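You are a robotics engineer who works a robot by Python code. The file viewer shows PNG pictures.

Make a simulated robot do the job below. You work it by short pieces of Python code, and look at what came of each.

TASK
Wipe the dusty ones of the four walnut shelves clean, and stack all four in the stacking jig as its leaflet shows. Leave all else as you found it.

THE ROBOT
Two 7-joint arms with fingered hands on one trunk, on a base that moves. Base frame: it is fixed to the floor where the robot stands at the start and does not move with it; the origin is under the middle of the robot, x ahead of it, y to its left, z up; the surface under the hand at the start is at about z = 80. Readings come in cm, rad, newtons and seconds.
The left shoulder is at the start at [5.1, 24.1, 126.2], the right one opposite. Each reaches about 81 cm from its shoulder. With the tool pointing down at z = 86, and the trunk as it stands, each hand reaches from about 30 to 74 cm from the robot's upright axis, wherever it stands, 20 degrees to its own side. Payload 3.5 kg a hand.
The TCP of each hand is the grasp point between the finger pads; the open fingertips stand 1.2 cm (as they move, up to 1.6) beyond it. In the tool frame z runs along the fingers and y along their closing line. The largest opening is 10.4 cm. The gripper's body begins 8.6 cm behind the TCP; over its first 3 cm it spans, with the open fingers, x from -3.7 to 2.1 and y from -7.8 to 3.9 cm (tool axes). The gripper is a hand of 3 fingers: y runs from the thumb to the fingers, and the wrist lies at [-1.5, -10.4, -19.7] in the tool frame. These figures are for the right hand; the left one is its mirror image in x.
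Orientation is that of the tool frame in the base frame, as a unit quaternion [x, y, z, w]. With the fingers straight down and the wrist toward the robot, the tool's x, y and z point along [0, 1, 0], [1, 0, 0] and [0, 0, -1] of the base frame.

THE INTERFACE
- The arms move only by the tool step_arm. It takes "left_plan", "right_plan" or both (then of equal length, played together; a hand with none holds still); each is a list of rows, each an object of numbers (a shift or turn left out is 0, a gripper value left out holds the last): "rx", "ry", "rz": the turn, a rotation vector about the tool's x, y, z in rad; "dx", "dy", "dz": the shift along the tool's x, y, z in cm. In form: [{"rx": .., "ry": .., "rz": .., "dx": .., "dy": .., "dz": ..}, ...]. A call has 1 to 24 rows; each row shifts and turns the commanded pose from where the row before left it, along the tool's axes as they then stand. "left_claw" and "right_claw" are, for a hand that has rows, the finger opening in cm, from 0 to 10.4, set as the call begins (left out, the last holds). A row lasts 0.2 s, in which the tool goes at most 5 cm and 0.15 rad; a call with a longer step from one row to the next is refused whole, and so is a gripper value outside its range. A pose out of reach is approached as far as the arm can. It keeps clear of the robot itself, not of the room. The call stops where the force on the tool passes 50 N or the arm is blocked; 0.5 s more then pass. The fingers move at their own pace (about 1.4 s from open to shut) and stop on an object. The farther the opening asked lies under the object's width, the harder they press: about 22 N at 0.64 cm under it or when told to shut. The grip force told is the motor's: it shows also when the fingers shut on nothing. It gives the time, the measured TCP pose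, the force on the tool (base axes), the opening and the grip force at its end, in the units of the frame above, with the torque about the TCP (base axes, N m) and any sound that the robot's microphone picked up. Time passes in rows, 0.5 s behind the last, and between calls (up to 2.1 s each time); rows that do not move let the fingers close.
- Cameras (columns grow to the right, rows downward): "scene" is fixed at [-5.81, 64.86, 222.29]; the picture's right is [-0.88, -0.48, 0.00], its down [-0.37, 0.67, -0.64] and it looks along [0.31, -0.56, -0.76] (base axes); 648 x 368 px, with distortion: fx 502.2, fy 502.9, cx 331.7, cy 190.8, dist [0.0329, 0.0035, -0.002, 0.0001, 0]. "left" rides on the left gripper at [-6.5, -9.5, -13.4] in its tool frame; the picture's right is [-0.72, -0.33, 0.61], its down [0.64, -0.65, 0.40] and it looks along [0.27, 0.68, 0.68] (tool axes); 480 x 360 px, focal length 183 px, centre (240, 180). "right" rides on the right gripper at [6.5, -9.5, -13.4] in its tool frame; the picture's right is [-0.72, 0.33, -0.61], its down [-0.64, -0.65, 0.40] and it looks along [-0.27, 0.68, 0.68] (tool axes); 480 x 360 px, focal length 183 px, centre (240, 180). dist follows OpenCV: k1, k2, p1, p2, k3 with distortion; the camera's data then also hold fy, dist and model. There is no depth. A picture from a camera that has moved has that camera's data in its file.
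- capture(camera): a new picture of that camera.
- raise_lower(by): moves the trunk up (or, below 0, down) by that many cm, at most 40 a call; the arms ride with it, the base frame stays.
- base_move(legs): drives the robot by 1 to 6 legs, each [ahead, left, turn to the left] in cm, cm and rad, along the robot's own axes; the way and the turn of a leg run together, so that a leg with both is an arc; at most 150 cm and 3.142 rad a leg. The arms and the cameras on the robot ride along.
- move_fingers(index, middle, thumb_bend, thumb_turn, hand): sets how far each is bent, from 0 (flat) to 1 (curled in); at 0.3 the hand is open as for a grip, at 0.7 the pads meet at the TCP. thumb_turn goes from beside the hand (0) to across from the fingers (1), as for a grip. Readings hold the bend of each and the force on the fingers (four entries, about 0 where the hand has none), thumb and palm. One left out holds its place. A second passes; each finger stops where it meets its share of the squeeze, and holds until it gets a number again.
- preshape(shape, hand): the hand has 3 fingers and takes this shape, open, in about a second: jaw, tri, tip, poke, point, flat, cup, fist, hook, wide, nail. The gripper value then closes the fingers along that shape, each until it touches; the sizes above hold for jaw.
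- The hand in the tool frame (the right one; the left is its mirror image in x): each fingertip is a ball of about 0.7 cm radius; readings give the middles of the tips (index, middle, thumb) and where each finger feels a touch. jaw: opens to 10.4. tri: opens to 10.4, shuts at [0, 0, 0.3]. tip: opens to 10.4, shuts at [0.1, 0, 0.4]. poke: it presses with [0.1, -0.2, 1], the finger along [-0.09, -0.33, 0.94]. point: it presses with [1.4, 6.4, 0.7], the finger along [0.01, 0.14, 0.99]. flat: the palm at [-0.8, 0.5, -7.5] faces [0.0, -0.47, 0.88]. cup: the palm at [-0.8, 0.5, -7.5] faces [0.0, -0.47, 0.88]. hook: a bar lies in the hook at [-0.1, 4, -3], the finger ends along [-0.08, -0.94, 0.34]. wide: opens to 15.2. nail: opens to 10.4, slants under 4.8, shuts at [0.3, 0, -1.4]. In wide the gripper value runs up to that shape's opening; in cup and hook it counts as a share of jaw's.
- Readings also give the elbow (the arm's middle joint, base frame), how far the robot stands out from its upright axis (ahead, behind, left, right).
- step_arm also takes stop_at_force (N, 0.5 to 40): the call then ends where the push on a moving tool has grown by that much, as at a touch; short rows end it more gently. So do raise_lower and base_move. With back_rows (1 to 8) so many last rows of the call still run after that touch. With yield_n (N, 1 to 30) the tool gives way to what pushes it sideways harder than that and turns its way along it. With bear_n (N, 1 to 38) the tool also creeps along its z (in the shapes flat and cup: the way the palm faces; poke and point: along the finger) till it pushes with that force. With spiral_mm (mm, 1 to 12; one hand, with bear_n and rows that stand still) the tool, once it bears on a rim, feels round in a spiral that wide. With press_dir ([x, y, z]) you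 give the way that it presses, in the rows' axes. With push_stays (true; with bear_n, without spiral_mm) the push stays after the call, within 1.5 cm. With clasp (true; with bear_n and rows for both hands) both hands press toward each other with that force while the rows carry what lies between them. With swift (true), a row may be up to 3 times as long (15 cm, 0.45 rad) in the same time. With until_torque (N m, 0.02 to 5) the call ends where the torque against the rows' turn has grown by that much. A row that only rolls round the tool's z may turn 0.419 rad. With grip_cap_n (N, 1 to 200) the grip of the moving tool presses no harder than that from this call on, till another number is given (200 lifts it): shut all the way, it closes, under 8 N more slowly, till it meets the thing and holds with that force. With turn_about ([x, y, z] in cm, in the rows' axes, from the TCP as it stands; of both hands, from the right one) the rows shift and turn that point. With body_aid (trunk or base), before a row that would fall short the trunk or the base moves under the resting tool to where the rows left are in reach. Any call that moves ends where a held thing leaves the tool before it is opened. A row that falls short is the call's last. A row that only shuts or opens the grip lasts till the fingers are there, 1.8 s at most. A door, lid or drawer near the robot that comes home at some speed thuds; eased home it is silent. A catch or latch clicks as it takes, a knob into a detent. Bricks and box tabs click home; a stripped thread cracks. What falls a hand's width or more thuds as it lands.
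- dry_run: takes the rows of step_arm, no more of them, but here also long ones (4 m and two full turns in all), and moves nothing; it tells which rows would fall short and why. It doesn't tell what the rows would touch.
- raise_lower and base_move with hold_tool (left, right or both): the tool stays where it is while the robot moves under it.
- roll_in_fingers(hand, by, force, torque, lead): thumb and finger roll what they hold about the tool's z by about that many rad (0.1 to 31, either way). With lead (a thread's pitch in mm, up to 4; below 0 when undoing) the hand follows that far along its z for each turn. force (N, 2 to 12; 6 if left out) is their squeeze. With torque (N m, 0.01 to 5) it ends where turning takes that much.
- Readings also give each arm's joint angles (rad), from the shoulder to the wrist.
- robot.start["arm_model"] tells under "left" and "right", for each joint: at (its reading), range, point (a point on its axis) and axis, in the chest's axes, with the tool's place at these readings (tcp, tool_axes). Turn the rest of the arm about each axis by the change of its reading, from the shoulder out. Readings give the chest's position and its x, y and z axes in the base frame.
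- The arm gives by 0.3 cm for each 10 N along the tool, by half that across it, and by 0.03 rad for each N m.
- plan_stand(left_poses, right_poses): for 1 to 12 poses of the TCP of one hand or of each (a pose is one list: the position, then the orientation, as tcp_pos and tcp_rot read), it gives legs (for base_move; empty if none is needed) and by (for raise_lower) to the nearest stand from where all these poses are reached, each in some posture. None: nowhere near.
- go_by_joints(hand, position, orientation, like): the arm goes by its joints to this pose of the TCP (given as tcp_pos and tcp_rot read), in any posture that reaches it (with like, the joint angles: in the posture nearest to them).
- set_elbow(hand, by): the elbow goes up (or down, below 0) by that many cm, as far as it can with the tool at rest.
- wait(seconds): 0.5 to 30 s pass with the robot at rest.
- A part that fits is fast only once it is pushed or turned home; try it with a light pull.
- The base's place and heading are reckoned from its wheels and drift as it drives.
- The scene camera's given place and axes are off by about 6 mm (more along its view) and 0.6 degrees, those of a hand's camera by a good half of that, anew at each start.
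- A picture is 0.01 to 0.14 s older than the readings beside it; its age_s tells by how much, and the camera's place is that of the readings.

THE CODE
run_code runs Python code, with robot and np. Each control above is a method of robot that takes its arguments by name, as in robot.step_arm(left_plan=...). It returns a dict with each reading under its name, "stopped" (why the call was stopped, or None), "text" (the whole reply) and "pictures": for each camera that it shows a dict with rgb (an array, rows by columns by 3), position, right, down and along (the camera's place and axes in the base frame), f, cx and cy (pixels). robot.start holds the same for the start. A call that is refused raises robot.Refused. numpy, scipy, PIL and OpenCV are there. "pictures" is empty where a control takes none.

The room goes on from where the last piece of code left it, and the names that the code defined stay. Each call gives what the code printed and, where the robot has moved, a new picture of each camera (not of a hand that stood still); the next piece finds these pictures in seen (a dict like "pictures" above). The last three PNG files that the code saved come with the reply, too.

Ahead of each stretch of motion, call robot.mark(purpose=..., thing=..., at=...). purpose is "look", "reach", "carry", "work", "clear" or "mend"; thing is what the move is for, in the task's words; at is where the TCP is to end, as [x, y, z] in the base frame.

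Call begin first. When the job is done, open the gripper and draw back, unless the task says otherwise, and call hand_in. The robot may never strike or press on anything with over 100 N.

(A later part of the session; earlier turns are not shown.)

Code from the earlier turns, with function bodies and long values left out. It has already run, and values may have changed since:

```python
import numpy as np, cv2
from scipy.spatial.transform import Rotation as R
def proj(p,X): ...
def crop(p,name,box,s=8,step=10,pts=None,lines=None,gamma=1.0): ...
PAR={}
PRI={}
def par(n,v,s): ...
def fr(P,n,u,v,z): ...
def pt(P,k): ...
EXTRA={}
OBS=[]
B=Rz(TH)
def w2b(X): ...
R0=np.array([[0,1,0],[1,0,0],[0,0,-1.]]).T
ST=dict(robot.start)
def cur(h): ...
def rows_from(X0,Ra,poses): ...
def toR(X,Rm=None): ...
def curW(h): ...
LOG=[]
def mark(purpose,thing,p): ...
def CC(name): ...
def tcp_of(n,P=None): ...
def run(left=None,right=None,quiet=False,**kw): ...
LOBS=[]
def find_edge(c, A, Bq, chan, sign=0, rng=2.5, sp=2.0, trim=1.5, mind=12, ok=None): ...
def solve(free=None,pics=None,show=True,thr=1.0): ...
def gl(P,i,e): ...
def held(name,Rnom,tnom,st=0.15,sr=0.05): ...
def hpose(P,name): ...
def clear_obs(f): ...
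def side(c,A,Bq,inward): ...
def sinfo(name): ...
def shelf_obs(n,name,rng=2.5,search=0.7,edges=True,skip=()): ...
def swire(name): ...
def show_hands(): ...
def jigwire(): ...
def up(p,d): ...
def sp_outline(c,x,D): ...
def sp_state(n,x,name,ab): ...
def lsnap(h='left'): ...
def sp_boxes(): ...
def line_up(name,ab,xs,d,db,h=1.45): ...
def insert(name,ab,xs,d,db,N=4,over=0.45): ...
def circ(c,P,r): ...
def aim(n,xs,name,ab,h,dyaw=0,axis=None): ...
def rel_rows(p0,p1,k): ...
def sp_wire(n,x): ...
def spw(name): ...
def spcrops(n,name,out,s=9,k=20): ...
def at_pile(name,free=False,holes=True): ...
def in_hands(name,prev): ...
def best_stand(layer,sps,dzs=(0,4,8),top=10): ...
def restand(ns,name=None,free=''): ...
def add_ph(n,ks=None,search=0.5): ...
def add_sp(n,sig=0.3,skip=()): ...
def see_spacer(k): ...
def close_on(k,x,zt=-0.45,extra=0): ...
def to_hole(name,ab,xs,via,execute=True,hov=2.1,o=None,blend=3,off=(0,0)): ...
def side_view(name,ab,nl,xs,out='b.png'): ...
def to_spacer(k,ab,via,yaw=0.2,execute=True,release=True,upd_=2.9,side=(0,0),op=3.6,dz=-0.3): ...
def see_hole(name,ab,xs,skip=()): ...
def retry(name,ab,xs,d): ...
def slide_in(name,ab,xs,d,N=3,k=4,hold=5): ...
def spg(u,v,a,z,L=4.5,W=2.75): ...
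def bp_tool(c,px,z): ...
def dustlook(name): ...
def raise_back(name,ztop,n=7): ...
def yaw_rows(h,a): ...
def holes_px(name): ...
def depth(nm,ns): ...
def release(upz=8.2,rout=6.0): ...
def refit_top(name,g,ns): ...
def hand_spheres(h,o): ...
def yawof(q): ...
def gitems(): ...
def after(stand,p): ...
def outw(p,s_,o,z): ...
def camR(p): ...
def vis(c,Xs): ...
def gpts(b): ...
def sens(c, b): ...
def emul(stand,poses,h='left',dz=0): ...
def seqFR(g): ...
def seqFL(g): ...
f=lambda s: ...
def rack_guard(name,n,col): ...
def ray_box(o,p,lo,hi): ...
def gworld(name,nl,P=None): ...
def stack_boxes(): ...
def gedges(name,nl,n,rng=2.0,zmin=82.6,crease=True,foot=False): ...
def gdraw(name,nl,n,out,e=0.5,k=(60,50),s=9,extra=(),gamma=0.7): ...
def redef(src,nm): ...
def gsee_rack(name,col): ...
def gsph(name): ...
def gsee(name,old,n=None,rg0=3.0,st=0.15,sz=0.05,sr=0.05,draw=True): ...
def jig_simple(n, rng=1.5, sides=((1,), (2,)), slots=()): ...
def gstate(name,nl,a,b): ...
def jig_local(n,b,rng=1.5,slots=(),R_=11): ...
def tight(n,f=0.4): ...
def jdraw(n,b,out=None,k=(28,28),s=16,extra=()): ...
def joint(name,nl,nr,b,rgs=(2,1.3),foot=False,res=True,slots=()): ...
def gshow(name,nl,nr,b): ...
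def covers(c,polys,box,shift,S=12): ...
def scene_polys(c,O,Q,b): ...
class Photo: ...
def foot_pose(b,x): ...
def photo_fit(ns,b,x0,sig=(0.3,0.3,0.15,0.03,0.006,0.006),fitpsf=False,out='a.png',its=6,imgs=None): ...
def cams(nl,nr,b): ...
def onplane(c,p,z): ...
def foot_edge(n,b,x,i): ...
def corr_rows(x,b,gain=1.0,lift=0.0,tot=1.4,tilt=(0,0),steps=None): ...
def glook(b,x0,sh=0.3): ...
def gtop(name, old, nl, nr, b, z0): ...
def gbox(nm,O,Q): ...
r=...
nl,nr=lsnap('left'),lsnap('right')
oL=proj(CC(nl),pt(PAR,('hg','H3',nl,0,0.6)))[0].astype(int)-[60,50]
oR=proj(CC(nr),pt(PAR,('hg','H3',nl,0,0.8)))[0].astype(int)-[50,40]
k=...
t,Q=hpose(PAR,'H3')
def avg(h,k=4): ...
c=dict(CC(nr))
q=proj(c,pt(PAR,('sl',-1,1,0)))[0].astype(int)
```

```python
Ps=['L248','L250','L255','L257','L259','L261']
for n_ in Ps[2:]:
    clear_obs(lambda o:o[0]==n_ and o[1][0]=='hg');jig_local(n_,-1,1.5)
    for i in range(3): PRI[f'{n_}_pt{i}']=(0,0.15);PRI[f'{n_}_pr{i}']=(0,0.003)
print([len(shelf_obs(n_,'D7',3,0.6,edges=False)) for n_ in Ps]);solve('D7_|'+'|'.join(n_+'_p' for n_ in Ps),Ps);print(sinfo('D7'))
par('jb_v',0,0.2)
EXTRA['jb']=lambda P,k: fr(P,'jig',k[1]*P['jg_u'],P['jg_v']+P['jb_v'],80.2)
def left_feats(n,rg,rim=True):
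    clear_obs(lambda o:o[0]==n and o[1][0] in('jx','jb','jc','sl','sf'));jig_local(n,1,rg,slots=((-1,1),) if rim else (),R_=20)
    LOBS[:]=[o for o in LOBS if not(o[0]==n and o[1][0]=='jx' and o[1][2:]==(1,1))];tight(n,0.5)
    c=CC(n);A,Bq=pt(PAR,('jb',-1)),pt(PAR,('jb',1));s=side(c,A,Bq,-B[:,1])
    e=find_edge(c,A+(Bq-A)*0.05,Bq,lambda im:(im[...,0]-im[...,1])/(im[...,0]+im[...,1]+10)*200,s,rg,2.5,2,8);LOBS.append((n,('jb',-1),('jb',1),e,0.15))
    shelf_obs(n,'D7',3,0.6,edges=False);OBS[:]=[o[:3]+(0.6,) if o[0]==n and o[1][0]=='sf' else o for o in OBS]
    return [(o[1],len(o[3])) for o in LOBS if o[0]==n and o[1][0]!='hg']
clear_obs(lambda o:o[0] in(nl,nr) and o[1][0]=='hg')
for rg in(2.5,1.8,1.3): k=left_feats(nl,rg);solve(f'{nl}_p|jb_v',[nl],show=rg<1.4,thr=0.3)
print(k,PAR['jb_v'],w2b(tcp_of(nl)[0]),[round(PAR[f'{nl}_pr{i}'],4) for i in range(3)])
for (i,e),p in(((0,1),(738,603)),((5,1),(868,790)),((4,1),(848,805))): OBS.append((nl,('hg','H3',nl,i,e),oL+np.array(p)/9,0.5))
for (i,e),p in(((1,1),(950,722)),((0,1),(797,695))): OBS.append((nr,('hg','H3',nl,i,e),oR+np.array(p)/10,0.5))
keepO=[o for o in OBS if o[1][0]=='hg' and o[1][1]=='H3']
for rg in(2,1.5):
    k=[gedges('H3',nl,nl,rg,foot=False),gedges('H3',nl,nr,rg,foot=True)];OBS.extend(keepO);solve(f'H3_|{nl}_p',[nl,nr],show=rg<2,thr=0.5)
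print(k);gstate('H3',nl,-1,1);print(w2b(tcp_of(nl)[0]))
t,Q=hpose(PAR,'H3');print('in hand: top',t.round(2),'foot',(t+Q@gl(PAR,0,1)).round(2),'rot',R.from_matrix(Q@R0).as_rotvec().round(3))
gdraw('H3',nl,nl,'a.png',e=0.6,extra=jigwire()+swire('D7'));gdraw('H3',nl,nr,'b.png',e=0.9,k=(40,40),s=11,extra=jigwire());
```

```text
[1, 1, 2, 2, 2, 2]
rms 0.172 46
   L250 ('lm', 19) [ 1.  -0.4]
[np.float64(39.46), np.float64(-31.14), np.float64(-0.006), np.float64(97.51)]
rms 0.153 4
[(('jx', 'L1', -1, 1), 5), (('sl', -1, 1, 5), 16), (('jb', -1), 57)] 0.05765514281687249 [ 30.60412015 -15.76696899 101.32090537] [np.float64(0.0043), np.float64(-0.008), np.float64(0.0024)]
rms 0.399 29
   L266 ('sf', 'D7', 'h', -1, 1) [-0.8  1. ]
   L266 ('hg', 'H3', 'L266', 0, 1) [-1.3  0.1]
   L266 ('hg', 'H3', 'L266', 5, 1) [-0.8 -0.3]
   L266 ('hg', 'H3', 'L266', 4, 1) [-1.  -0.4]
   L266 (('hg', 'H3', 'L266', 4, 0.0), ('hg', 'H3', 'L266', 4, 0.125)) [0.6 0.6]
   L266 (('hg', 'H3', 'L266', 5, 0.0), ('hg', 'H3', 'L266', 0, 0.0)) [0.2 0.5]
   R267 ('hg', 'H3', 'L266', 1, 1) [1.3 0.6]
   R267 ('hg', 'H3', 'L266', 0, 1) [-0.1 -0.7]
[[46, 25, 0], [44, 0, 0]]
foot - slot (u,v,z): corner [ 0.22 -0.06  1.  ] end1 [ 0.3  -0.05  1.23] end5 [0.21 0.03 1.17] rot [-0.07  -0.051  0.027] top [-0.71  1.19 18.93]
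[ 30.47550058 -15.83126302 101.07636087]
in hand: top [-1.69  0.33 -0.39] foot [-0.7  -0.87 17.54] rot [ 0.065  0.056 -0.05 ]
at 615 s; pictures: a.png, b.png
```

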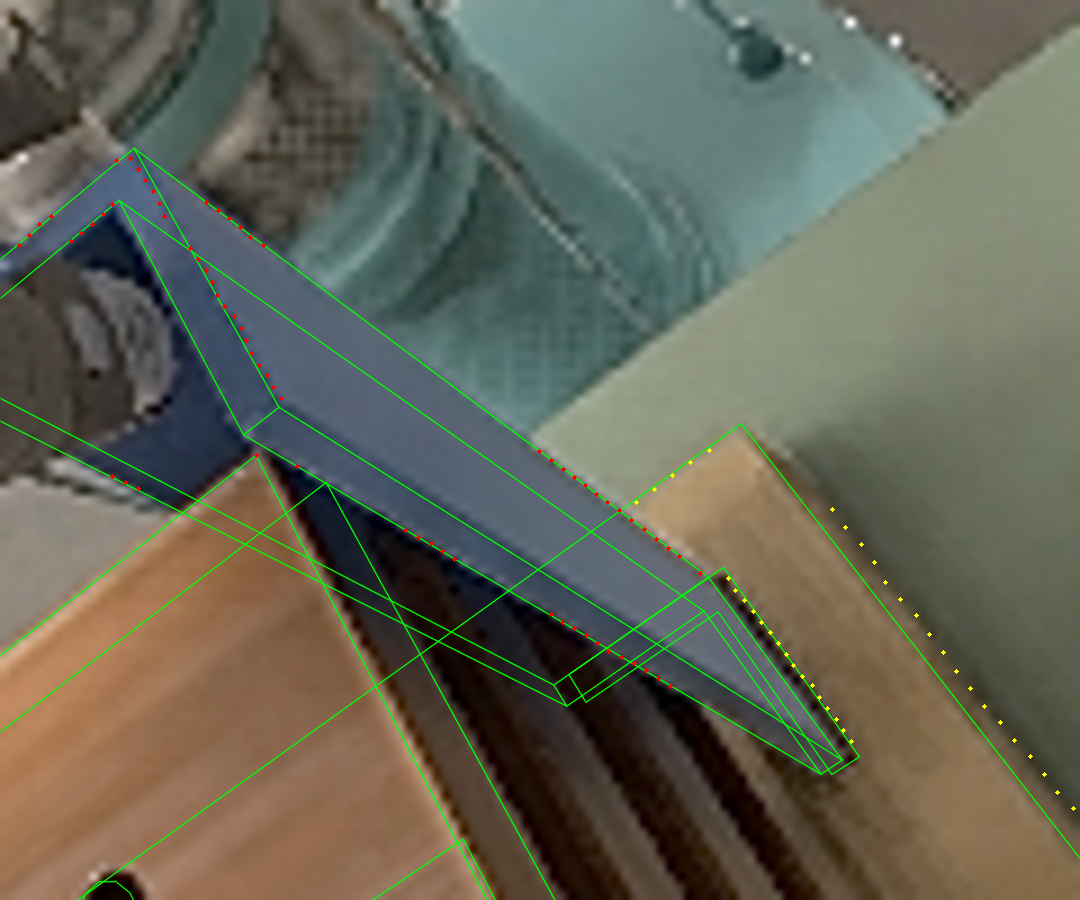

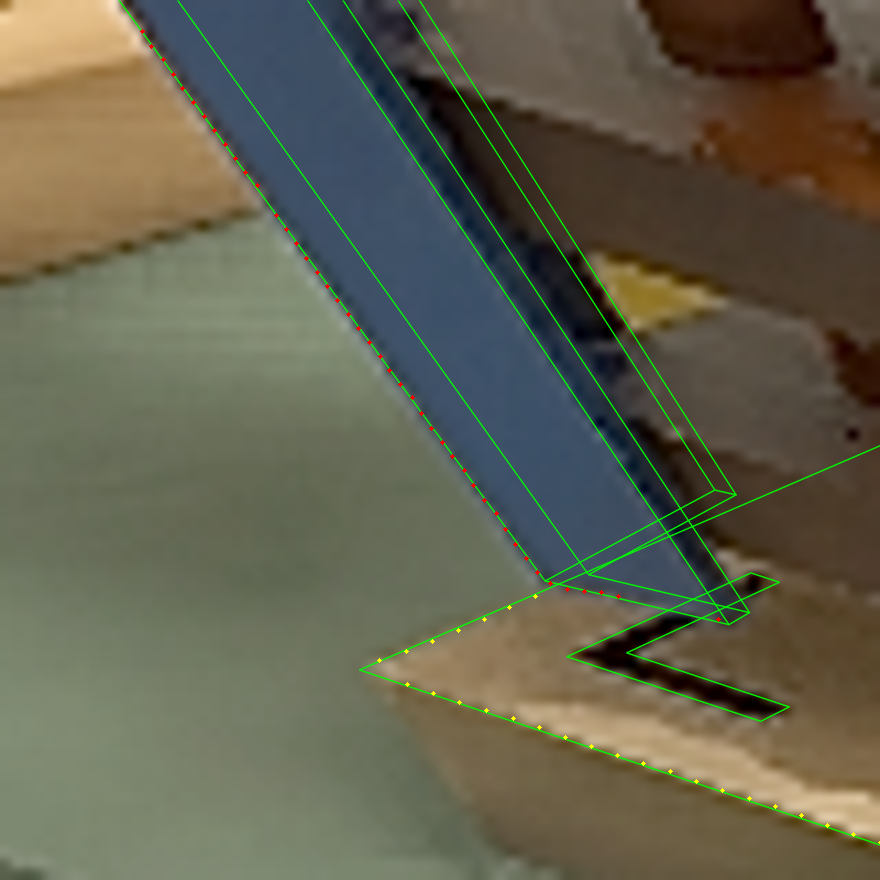

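```python
clear_obs(lambda o:o[0] in(nl,nr) and o[1][0]=='hg')
left_feats(nl,1.3);solve(f'{nl}_p',[nl],show=False)
for rg in(1.5,1.2): k=jig_local(nr,1,rg,slots=((-1,1),));tight(nr);solve(nr+'_p',[nr],show=rg<1.3,thr=0.3)
print(k)
xf=photo_fit([nl,nr],1,[0.25,-0.05,1.15,0.02,-0.07,-0.05],sig=(0.3,0.3,0.3,0.03,0.015,0.015),its=8)
```

```text
rms 0.132 7
   R267 (('sl', -1, 1, 1), ('sl', -1, 1, 2)) [0.1 0.4]
({(1, 1): 7, (-1, 1): 24, (-1, -1): 0}, {(-1, 1, 0): 11, (-1, 1, 1): 2, (-1, 1, 2): 8, (-1, 1, 3): 2, (-1, 1, 5): 4})
foot (u,v,h,yaw,tu,tv) [ 0.235  0.105  1.07   0.034 -0.065 -0.051] sd [0.012 0.008 0.014 0.003] shifts [-0.08  0.77  0.31 -0.08] rms [np.float64(5.3), np.float64(8.1)] its 8
at 615 s; pictures: a.png
```

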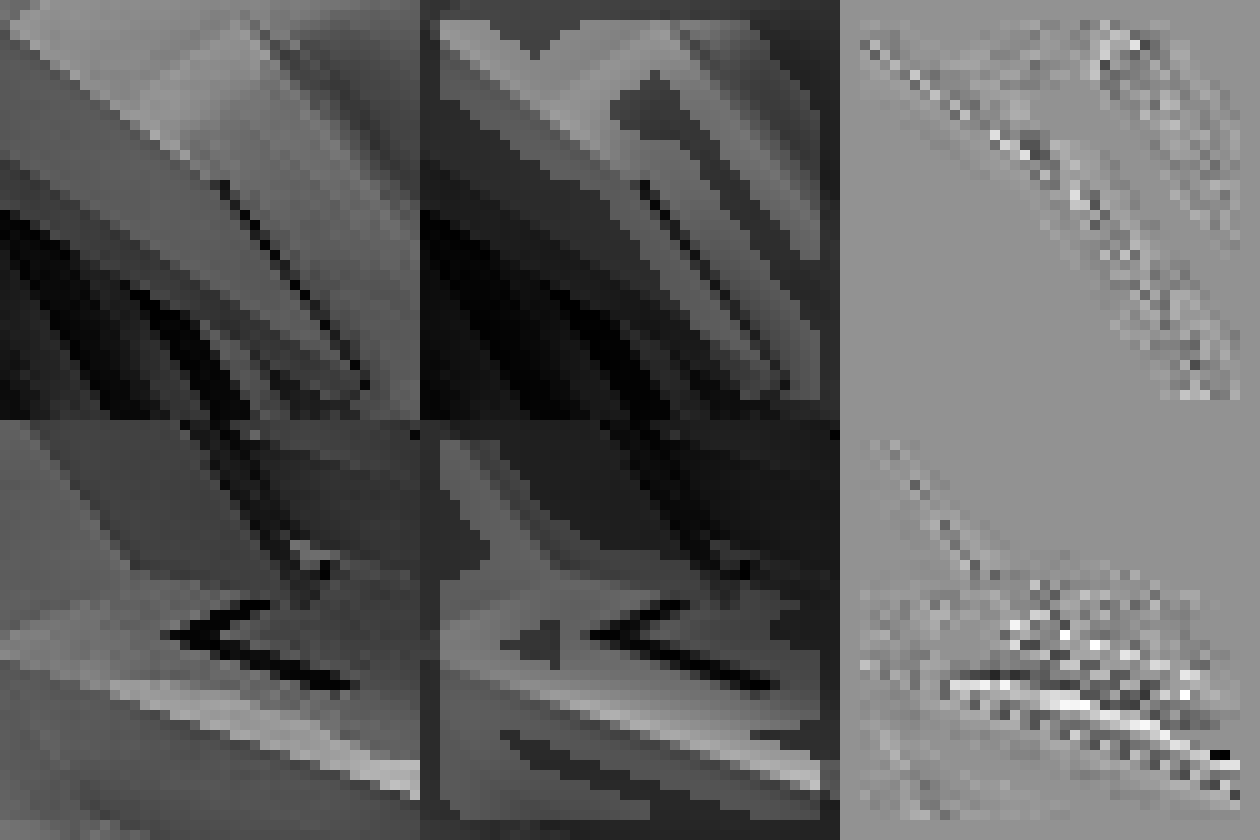

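```python
def move_foot(x,b,to,tilt,yaw,n=4):
    p0=curW('left');O,Q=foot_pose(b,x);cen=O+Q@np.array([-1.1,1.1,-PAR['g_L']]);ps=[]
    for f in np.cumsum([0.2,0.32,0.3,0.18]):
        D=R.from_rotvec(f*(B@np.array([tilt[0],tilt[1],yaw]))).as_matrix();ps.append(toR(cen+D@(p0[0]-cen)+f*(B@(np.array(to)-x[:3])),D@p0[1]))
    return rows_from(*cur('left'),ps)
r=run(left=move_foot(xf,1,(-0.02,0.02,0.33),(0.058,0.045),-0.028));show_hands()
def see_FL(new,old,x0,prevL,sig=(0.3,0.3,0.2,0.03,0.008,0.008)):
    nl,nr=lsnap('left'),lsnap('right')
    for i in range(3):
        for k,s_ in(('pt',0.1),('pr',0.003)): PAR[f'{nl}_{k}{i}']=PAR[f'{prevL}_{k}{i}'];PRI[f'{nl}_{k}{i}']=(PAR[f'{prevL}_{k}{i}'],s_)
    for rg in(2.5,1.5): k=left_feats(nl,rg,rim=False);solve(f'{nl}_p',[nl],show=False)
    for i in range(3):
        for k_ in('pt','pr'): PAR[f'{nr}_{k_}{i}']=PAR[f'R267_{k_}{i}'];PRI[f'{nr}_{k_}{i}']=(PAR[f'R267_{k_}{i}'],0.08 if k_=='pt' else 0.002)
    for rg in(1.5,1.2): k2=jig_local(nr,1,rg);solve(nr+'_p',[nr],show=False)
    print(k,k2,w2b(tcp_of(nl)[0]).round(2))
    t,Q=hpose(PAR,old);held(new,Q,t,0.1,0.03);PRI[new+'_t2']=(t[2],0.05)
    for rg in(3,2,1.3): k=[gedges(new,nl,nl,rg),gedges(new,nl,nr,rg)];solve(new+'_',[nl,nr],show=False)
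    t,Q=hpose(PAR,new);print(k,'in hand: top',t.round(2),'foot',(t+Q@gl(PAR,0,1)).round(2),'rot',R.from_matrix(Q@R0).as_rotvec().round(3))
    d,rv=gstate(new,nl,-1,1);gshow(new,nl,nr,1)
    return nl,nr,np.r_[d,rv[2],rv[:2]]
PAR['jb_v']=0.0
nl,nr,xe=see_FL('H4','H3',None,nl)
xf=photo_fit([nl,nr],1,xe,sig=(0.3,0.3,0.2,0.03,0.008,0.008),out='c.png',its=8)
```

```text
left uvz [ 30.8  -17.05 100.57] yaw 3.082 F [-0.9  0.3 -1.1] T [0.01, -0.02, 0.01] open 0.24 gf 8.2 elbow [ 32.   6. 122.] q [ 1.14  0.52 -1.42  1.67  1.82 -1.77 -1.84]
  > left joints allow a turn about the tool's z of: [1.745, -3.316]
   left [[-0.64, 0.7, 0.45], [1.12, 0.68, 0.45], [-0.02, -1.02, 0.25]] [4.2, 2.5, 0.1, 0.0, 6.7, 0.0] [[-0.68, 0.18, 0.31], [1.11, 0.17, 0.37], [0.0, -0.31, 0.33]]
   right [[0.04, 4.52, 0.39], [-0.85, -0.37, -4.92], [0.02, -4.31, 0.31]] [0.0, 0.0, 0.0, 0.0, 0.0, 0.1] [[0.08, 4.49, 0.55], None, [-0.15, -4.24, 0.35]]
[(('jx', 'L1', -1, 1), 3), (('jb', -1), 60)] ({(1, 1): 4, (-1, 1): 23, (-1, -1): 0}, {}) [ 31.22 -17.   100.57]
[[39, 23, 0], [47, 0, 0]] in hand: top [-1.62  0.29 -0.47] foot [-1.69 -0.29 17.52] rot [ 0.032 -0.004 -0.018]
foot - slot (u,v,z): corner [-0.19  0.72  0.62] end1 [-0.31  0.73  0.48] end5 [-0.2   0.61  0.55] rot [ 0.044  0.019 -0.034] top [ 0.13 -0.08 18.6 ]
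foot (u,v,h,yaw,tu,tv) [-0.215  0.81   0.335 -0.029  0.044  0.019] sd [0.013 0.012 0.011 0.003] shifts [ 0.11  0.64  0.48 -0.17] rms [np.float64(7.3), np.float64(8.0)] its 8
at 616 s; pictures: scene, left, a.png, b.png, c.png
```

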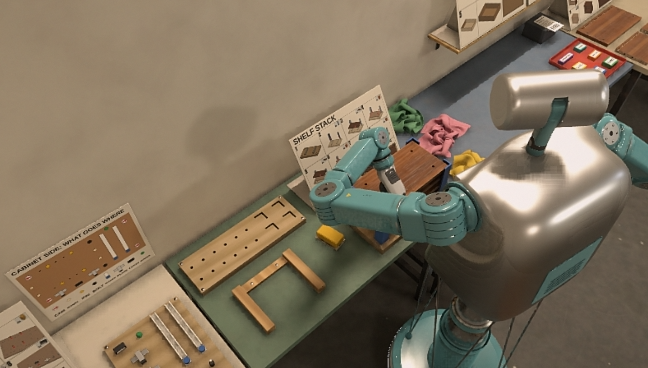

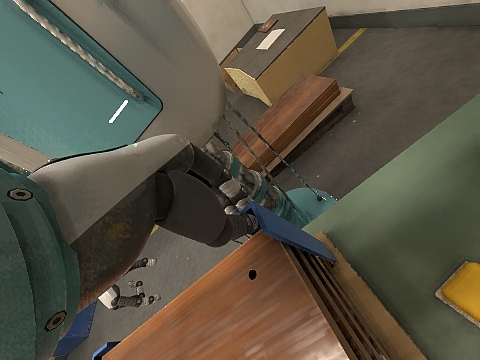

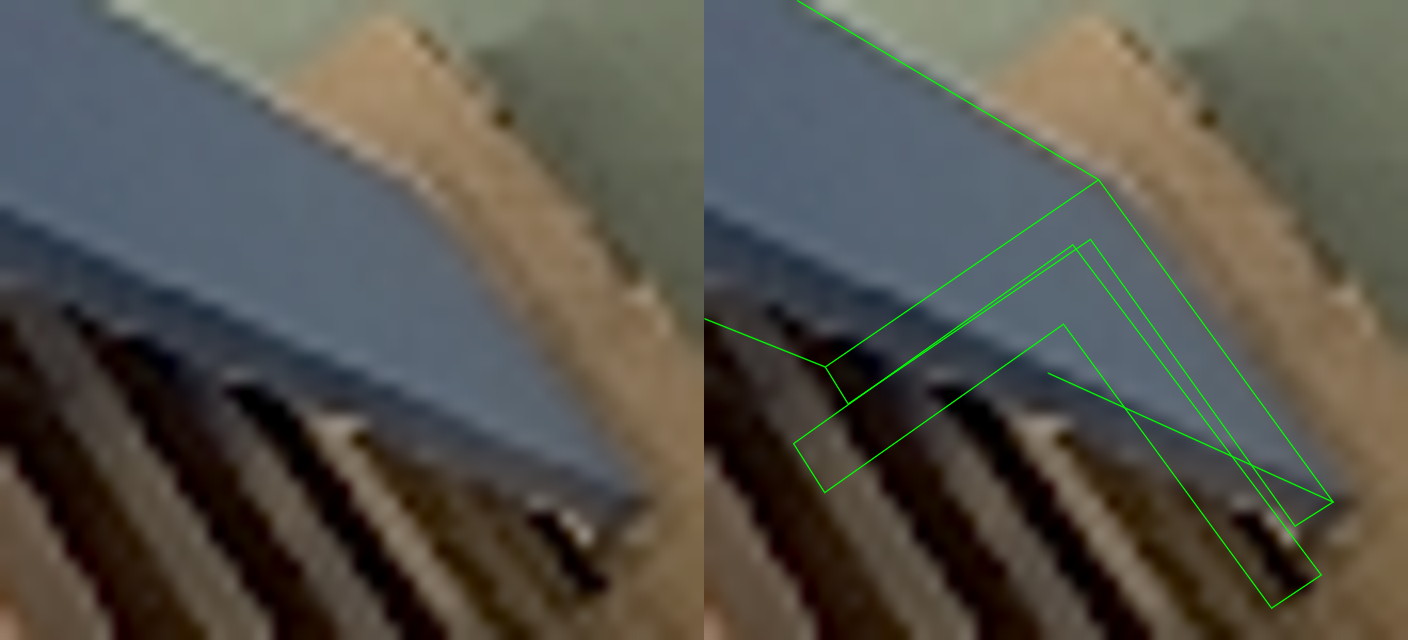

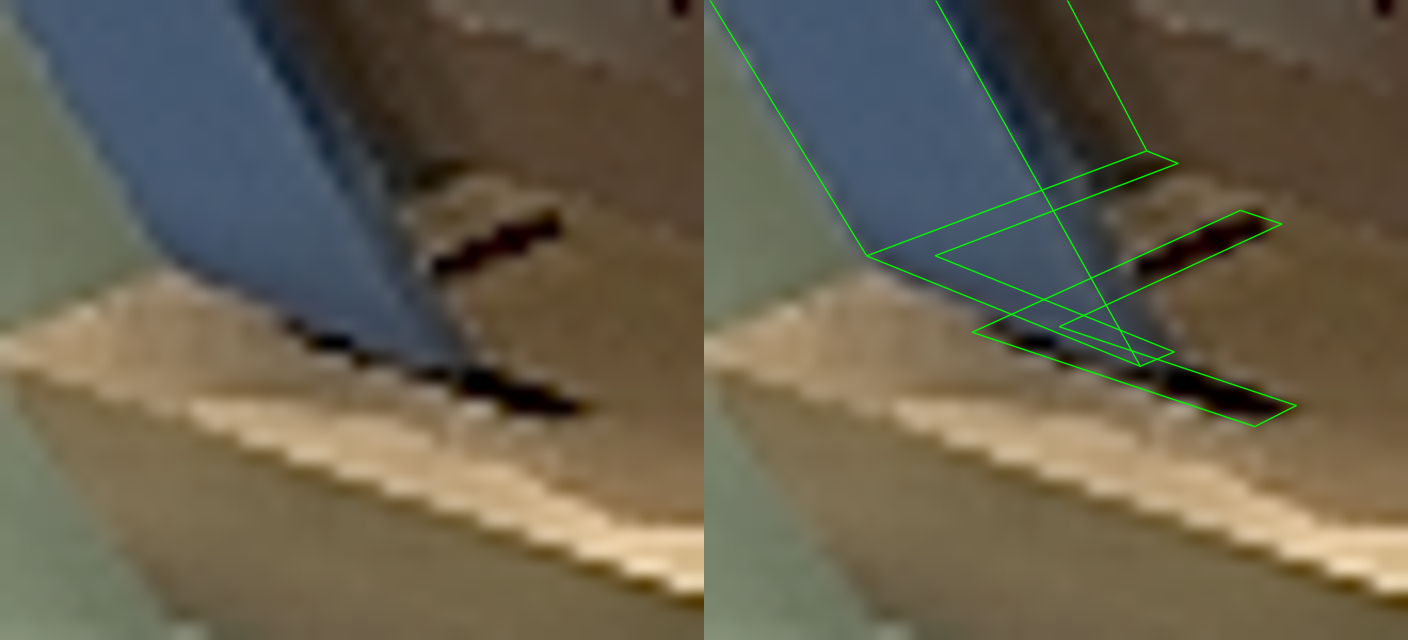

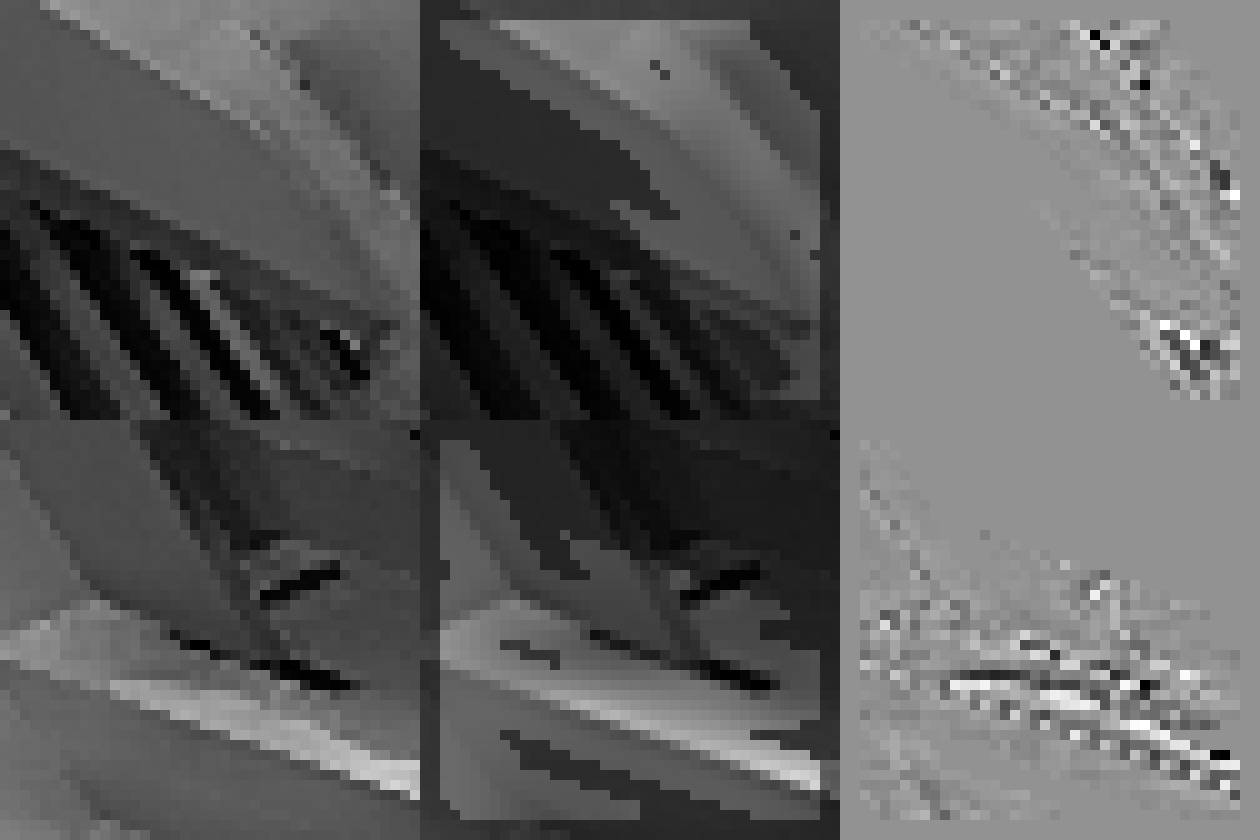

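```python
nl2,nr2,xe2=see_FL('H5','H4',None,nl)
xf2=photo_fit([nl2,nr2],1,xf,sig=(0.3,0.3,0.2,0.03,0.008,0.008),out=None,its=8)
gdraw('H5',nl2,nl2,'a.png',e=0.4,extra=jigwire()+swire('D7'));
for r_ in LOG[-5:]: print(r_['clock'],r_['left_tcp_rot'],r_['left_fingertips'],r_['left_bend'],r_['left_finger forces'],r_['left_joint angles'])
```

```text
[(('jx', 'L1', -1, 1), 3), (('jb', -1), 60)] ({(1, 1): 4, (-1, 1): 23, (-1, -1): 0}, {}) [ 31.22 -17.01 100.58]
[[34, 25, 0], [44, 0, 0]] in hand: top [-1.64  0.28 -0.48] foot [-1.66 -0.24 17.51] rot [ 0.029 -0.001 -0.012]
foot - slot (u,v,z): corner [-0.23  0.68  0.64] end1 [-0.36  0.69  0.5 ] end5 [-0.24  0.56  0.56] rot [ 0.041  0.021 -0.038] top [ 0.14 -0.07 18.62]
foot (u,v,h,yaw,tu,tv) [-0.213  0.816  0.339 -0.029  0.045  0.017] sd [0.013 0.013 0.013 0.003] shifts [ 0.04  0.65  0.32 -0.19] rms [np.float64(7.3), np.float64(7.6)] its 8
606.7 [0.815, 0.579, 0.0, -0.001] [[-0.58, 1.33, 0.36], [1.15, 1.3, 0.36], [0.05, -1.37, 0.32]] [0.65, 0.65, 0.65, 1.0] [0.1, 0.0, 0.0, 0.0, 0.1, 0.0] [0.997, 0.648, -0.747, 0.799, 0.836, -0.871, 0.185]
608.3 [0.815, 0.579, 0.0, -0.001] [[-0.64, 0.7, 0.45], [1.04, 0.67, 0.48], [-0.02, -1.02, 0.25]] [0.7, 0.7, 0.68, 1.0] [3.7, 3.0, 0.0, 0.0, 6.7, 0.1] [0.997, 0.648, -0.747, 0.799, 0.834, -0.871, 0.187]
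609.9 [0.815, 0.579, 0.002, -0.001] [[-0.64, 0.7, 0.45], [1.04, 0.67, 0.48], [-0.02, -1.02, 0.25]] [0.7, 0.7, 0.68, 1.0] [3.9, 2.7, 0.0, 0.1, 6.6, 0.1] [0.983, 0.785, -0.777, 1.086, 0.841, -1.009, 0.335]
615.1 [-0.566, 0.824, 0.003, -0.015] [[-0.64, 0.7, 0.45], [1.12, 0.63, 0.4], [-0.02, -1.02, 0.25]] [0.69, 0.7, 0.68, 1.0] [3.7, 2.4, 0.0, 0.0, 6.1, 0.1] [1.084, 0.611, -1.323, 1.787, 1.787, -1.761, -1.817]
616.3 [-0.554, 0.832, 0.034, -0.003] [[-0.64, 0.7, 0.45], [1.12, 0.68, 0.45], [-0.02, -1.02, 0.25]] [0.7, 0.7, 0.68, 1.0] [4.2, 2.5, 0.1, 0.0, 6.7, 0.0] [1.145, 0.525, -1.417, 1.667, 1.822, -1.77, -1.841]
at 616 s; pictures: b.png, a.png
```

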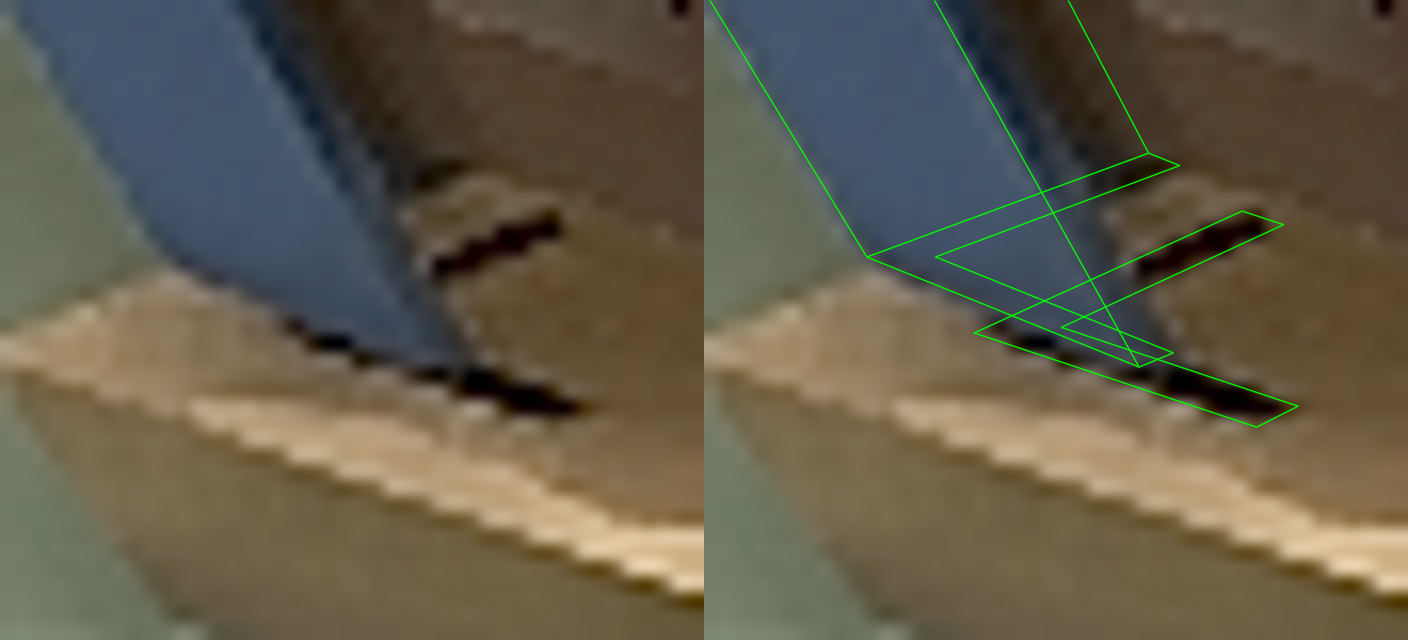

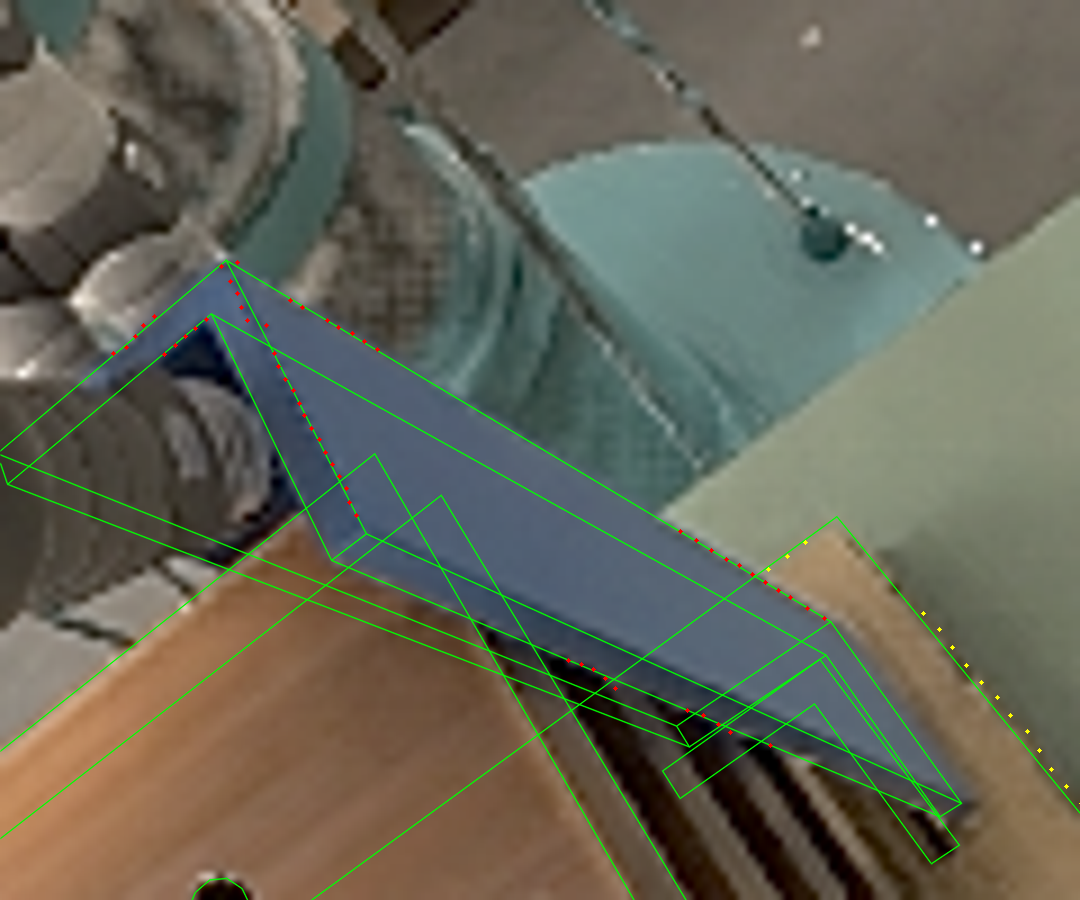

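```python
x_=np.array([-0.22,0.77,0.42,-0.03,0.044,0.019])
r=run(left=move_foot(x_,1,(-0.02,0.03,0.33),(-0.048,-0.022),0.028));show_hands()
nl,nr,xe=see_FL('H6','H5',None,nl2)
xf=photo_fit([nl,nr],1,xe*[1,1,0,1,1,1]+[0,0.08,0.3,0,0,0],sig=(0.3,0.3,0.2,0.03,0.008,0.008),out='c.png',its=8)
```

```text
left uvz [ 30.61 -16.95 100.41] yaw 3.107 F [ 0.2  0.5 -0.1] T [-0.01, 0.03, -0.03] open 0.24 gf 8.0 elbow [ 32.   8. 122.] q [ 1.13  0.57 -1.4   1.72  1.82 -1.73 -1.84]
  > left joints allow a turn about the tool's z of: [1.745, -3.316]
   left [[-0.64, 0.7, 0.45], [1.04, 0.51, 0.39], [-0.02, -1.02, 0.25]] [3.8, 2.4, 0.0, 0.0, 6.3, 0.1] [[-0.61, 0.22, 0.27], [1.12, 0.16, 0.45], [-0.01, -0.35, 0.33]]
   right [[0.04, 4.52, 0.39], [-0.85, -0.37, -4.92], [0.02, -4.31, 0.31]] [0.1, 0.0, 0.1, 0.1, 0.0, 0.0] [[0.08, 4.49, 0.55], None, [-0.15, -4.24, 0.35]]
[(('jx', 'L1', -1, 1), 5), (('jb', -1), 60)] ({(1, 1): 5, (-1, 1): 24, (-1, -1): 0}, {}) [ 31.   -16.81 100.52]
[[38, 25, 0], [48, 0, 0]] in hand: top [-1.62  0.3  -0.52] foot [-1.58 -0.41 17.47] rot [ 0.04   0.003 -0.037]
foot - slot (u,v,z): corner [-0.11  0.04  0.52] end1 [-0.08  0.04  0.54] end5 [-0.11  0.07  0.53] rot [-0.005 -0.002  0.01 ] top [-0.15  0.14 18.52]
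foot (u,v,h,yaw,tu,tv) [-0.175  0.125  0.308  0.012 -0.003 -0.002] sd [0.011 0.008 0.013 0.003] shifts [ 0.24  0.62  0.6  -0.19] rms [np.float64(5.6), np.float64(8.0)] its 8
at 617 s; pictures: scene, a.png, b.png, c.png
```

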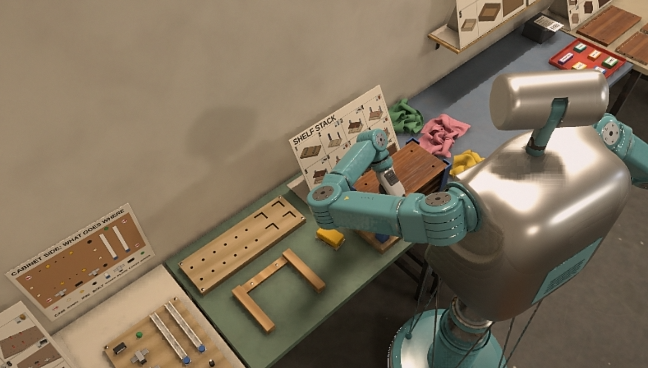

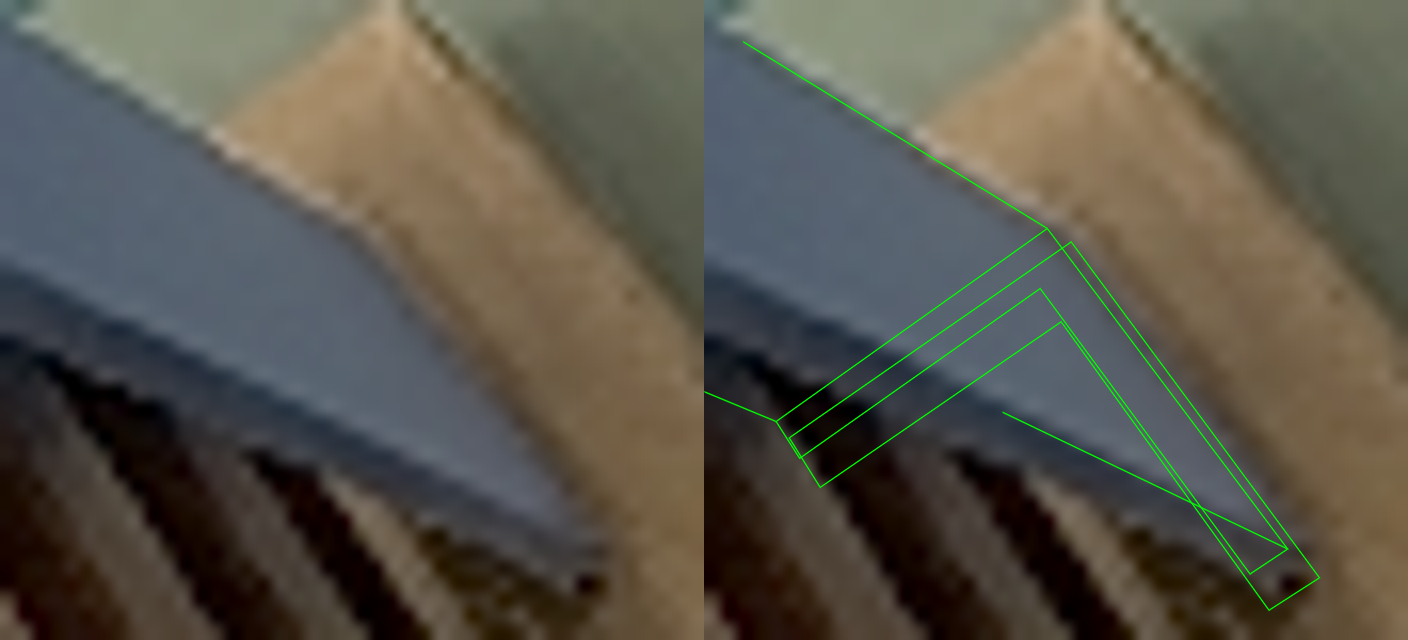

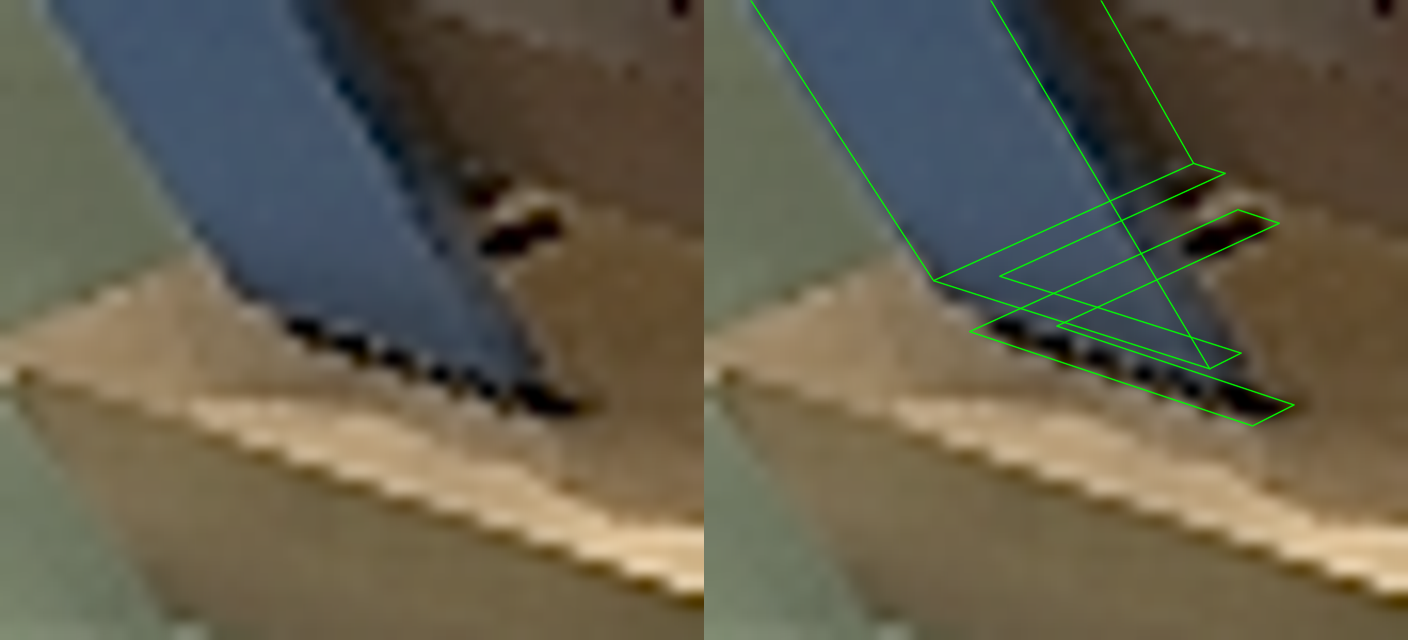

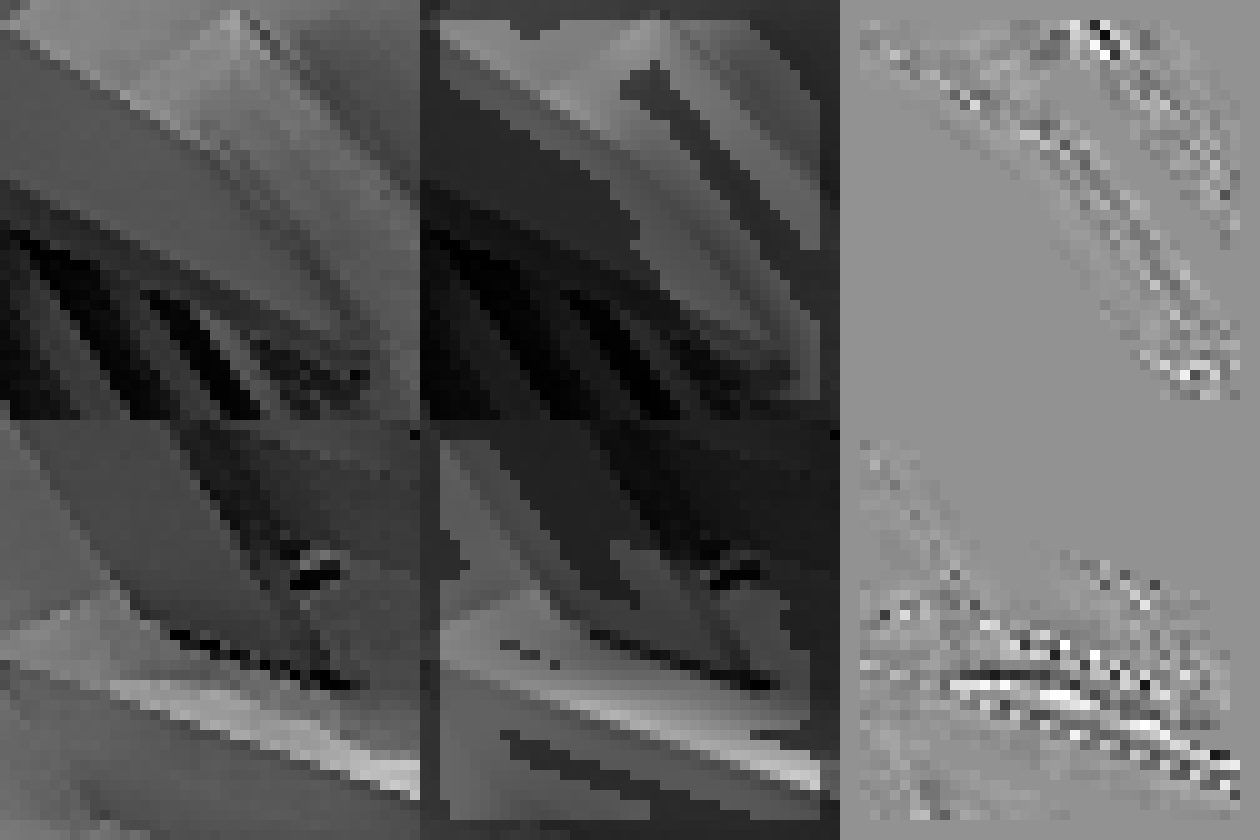

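```python
rows=corr_rows([-0.16,0.125,0.31,0.012,0,0],1,tot=1.35)
mark('work','corner guard',up(curW('left'),-1.35))
r=run(left=rows,stop_at_force=2.2);show_hands()
nl,nr,xe=see_FL('H7','H6',None,nl)
```

```text
left uvz [ 30.66 -17.21  99.22] yaw 3.098 F [ 0.3  0.5 -0.3] T [0.0, -0.01, -0.03] open 0.24 gf 8.3 elbow [ 32.   7. 121.] q [ 1.11  0.55 -1.41  1.68  1.79 -1.72 -1.87]
  > left joints allow a turn about the tool's z of: [1.745, -3.316]
   left [[-0.64, 0.7, 0.45], [1.04, 0.51, 0.39], [-0.02, -1.02, 0.25]] [3.8, 2.4, 0.0, 0.0, 6.1, 0.0] [[-0.61, 0.24, 0.31], [1.09, 0.08, 0.47], [-0.06, -0.3, 0.32]]
   right [[0.04, 4.52, 0.39], [-0.85, -0.37, -4.92], [0.02, -4.31, 0.31]] [0.0, 0.0, 0.1, 0.1, 0.0, 0.0] [[0.08, 4.49, 0.55], None, [-0.15, -4.24, 0.35]]
[(('jx', 'L1', -1, 1), 6), (('jb', -1), 63)] ({(1, 1): 5, (-1, 1): 24, (-1, -1): 0}, {}) [ 31.16 -17.05  99.32]
[[41, 26, 0], [48, 0, 0]] in hand: top [-1.61  0.33 -0.5 ] foot [-1.57 -0.3  17.49] rot [ 0.035  0.003 -0.036]
foot - slot (u,v,z): corner [-0.04 -0.21 -0.7 ] end1 [-0.03 -0.21 -0.68] end5 [-0.04 -0.21 -0.71] rot [-0.006  0.002  0.001] top [ 0.   -0.11 17.3 ]
at 620 s; pictures: scene, left, a.png, b.png
```

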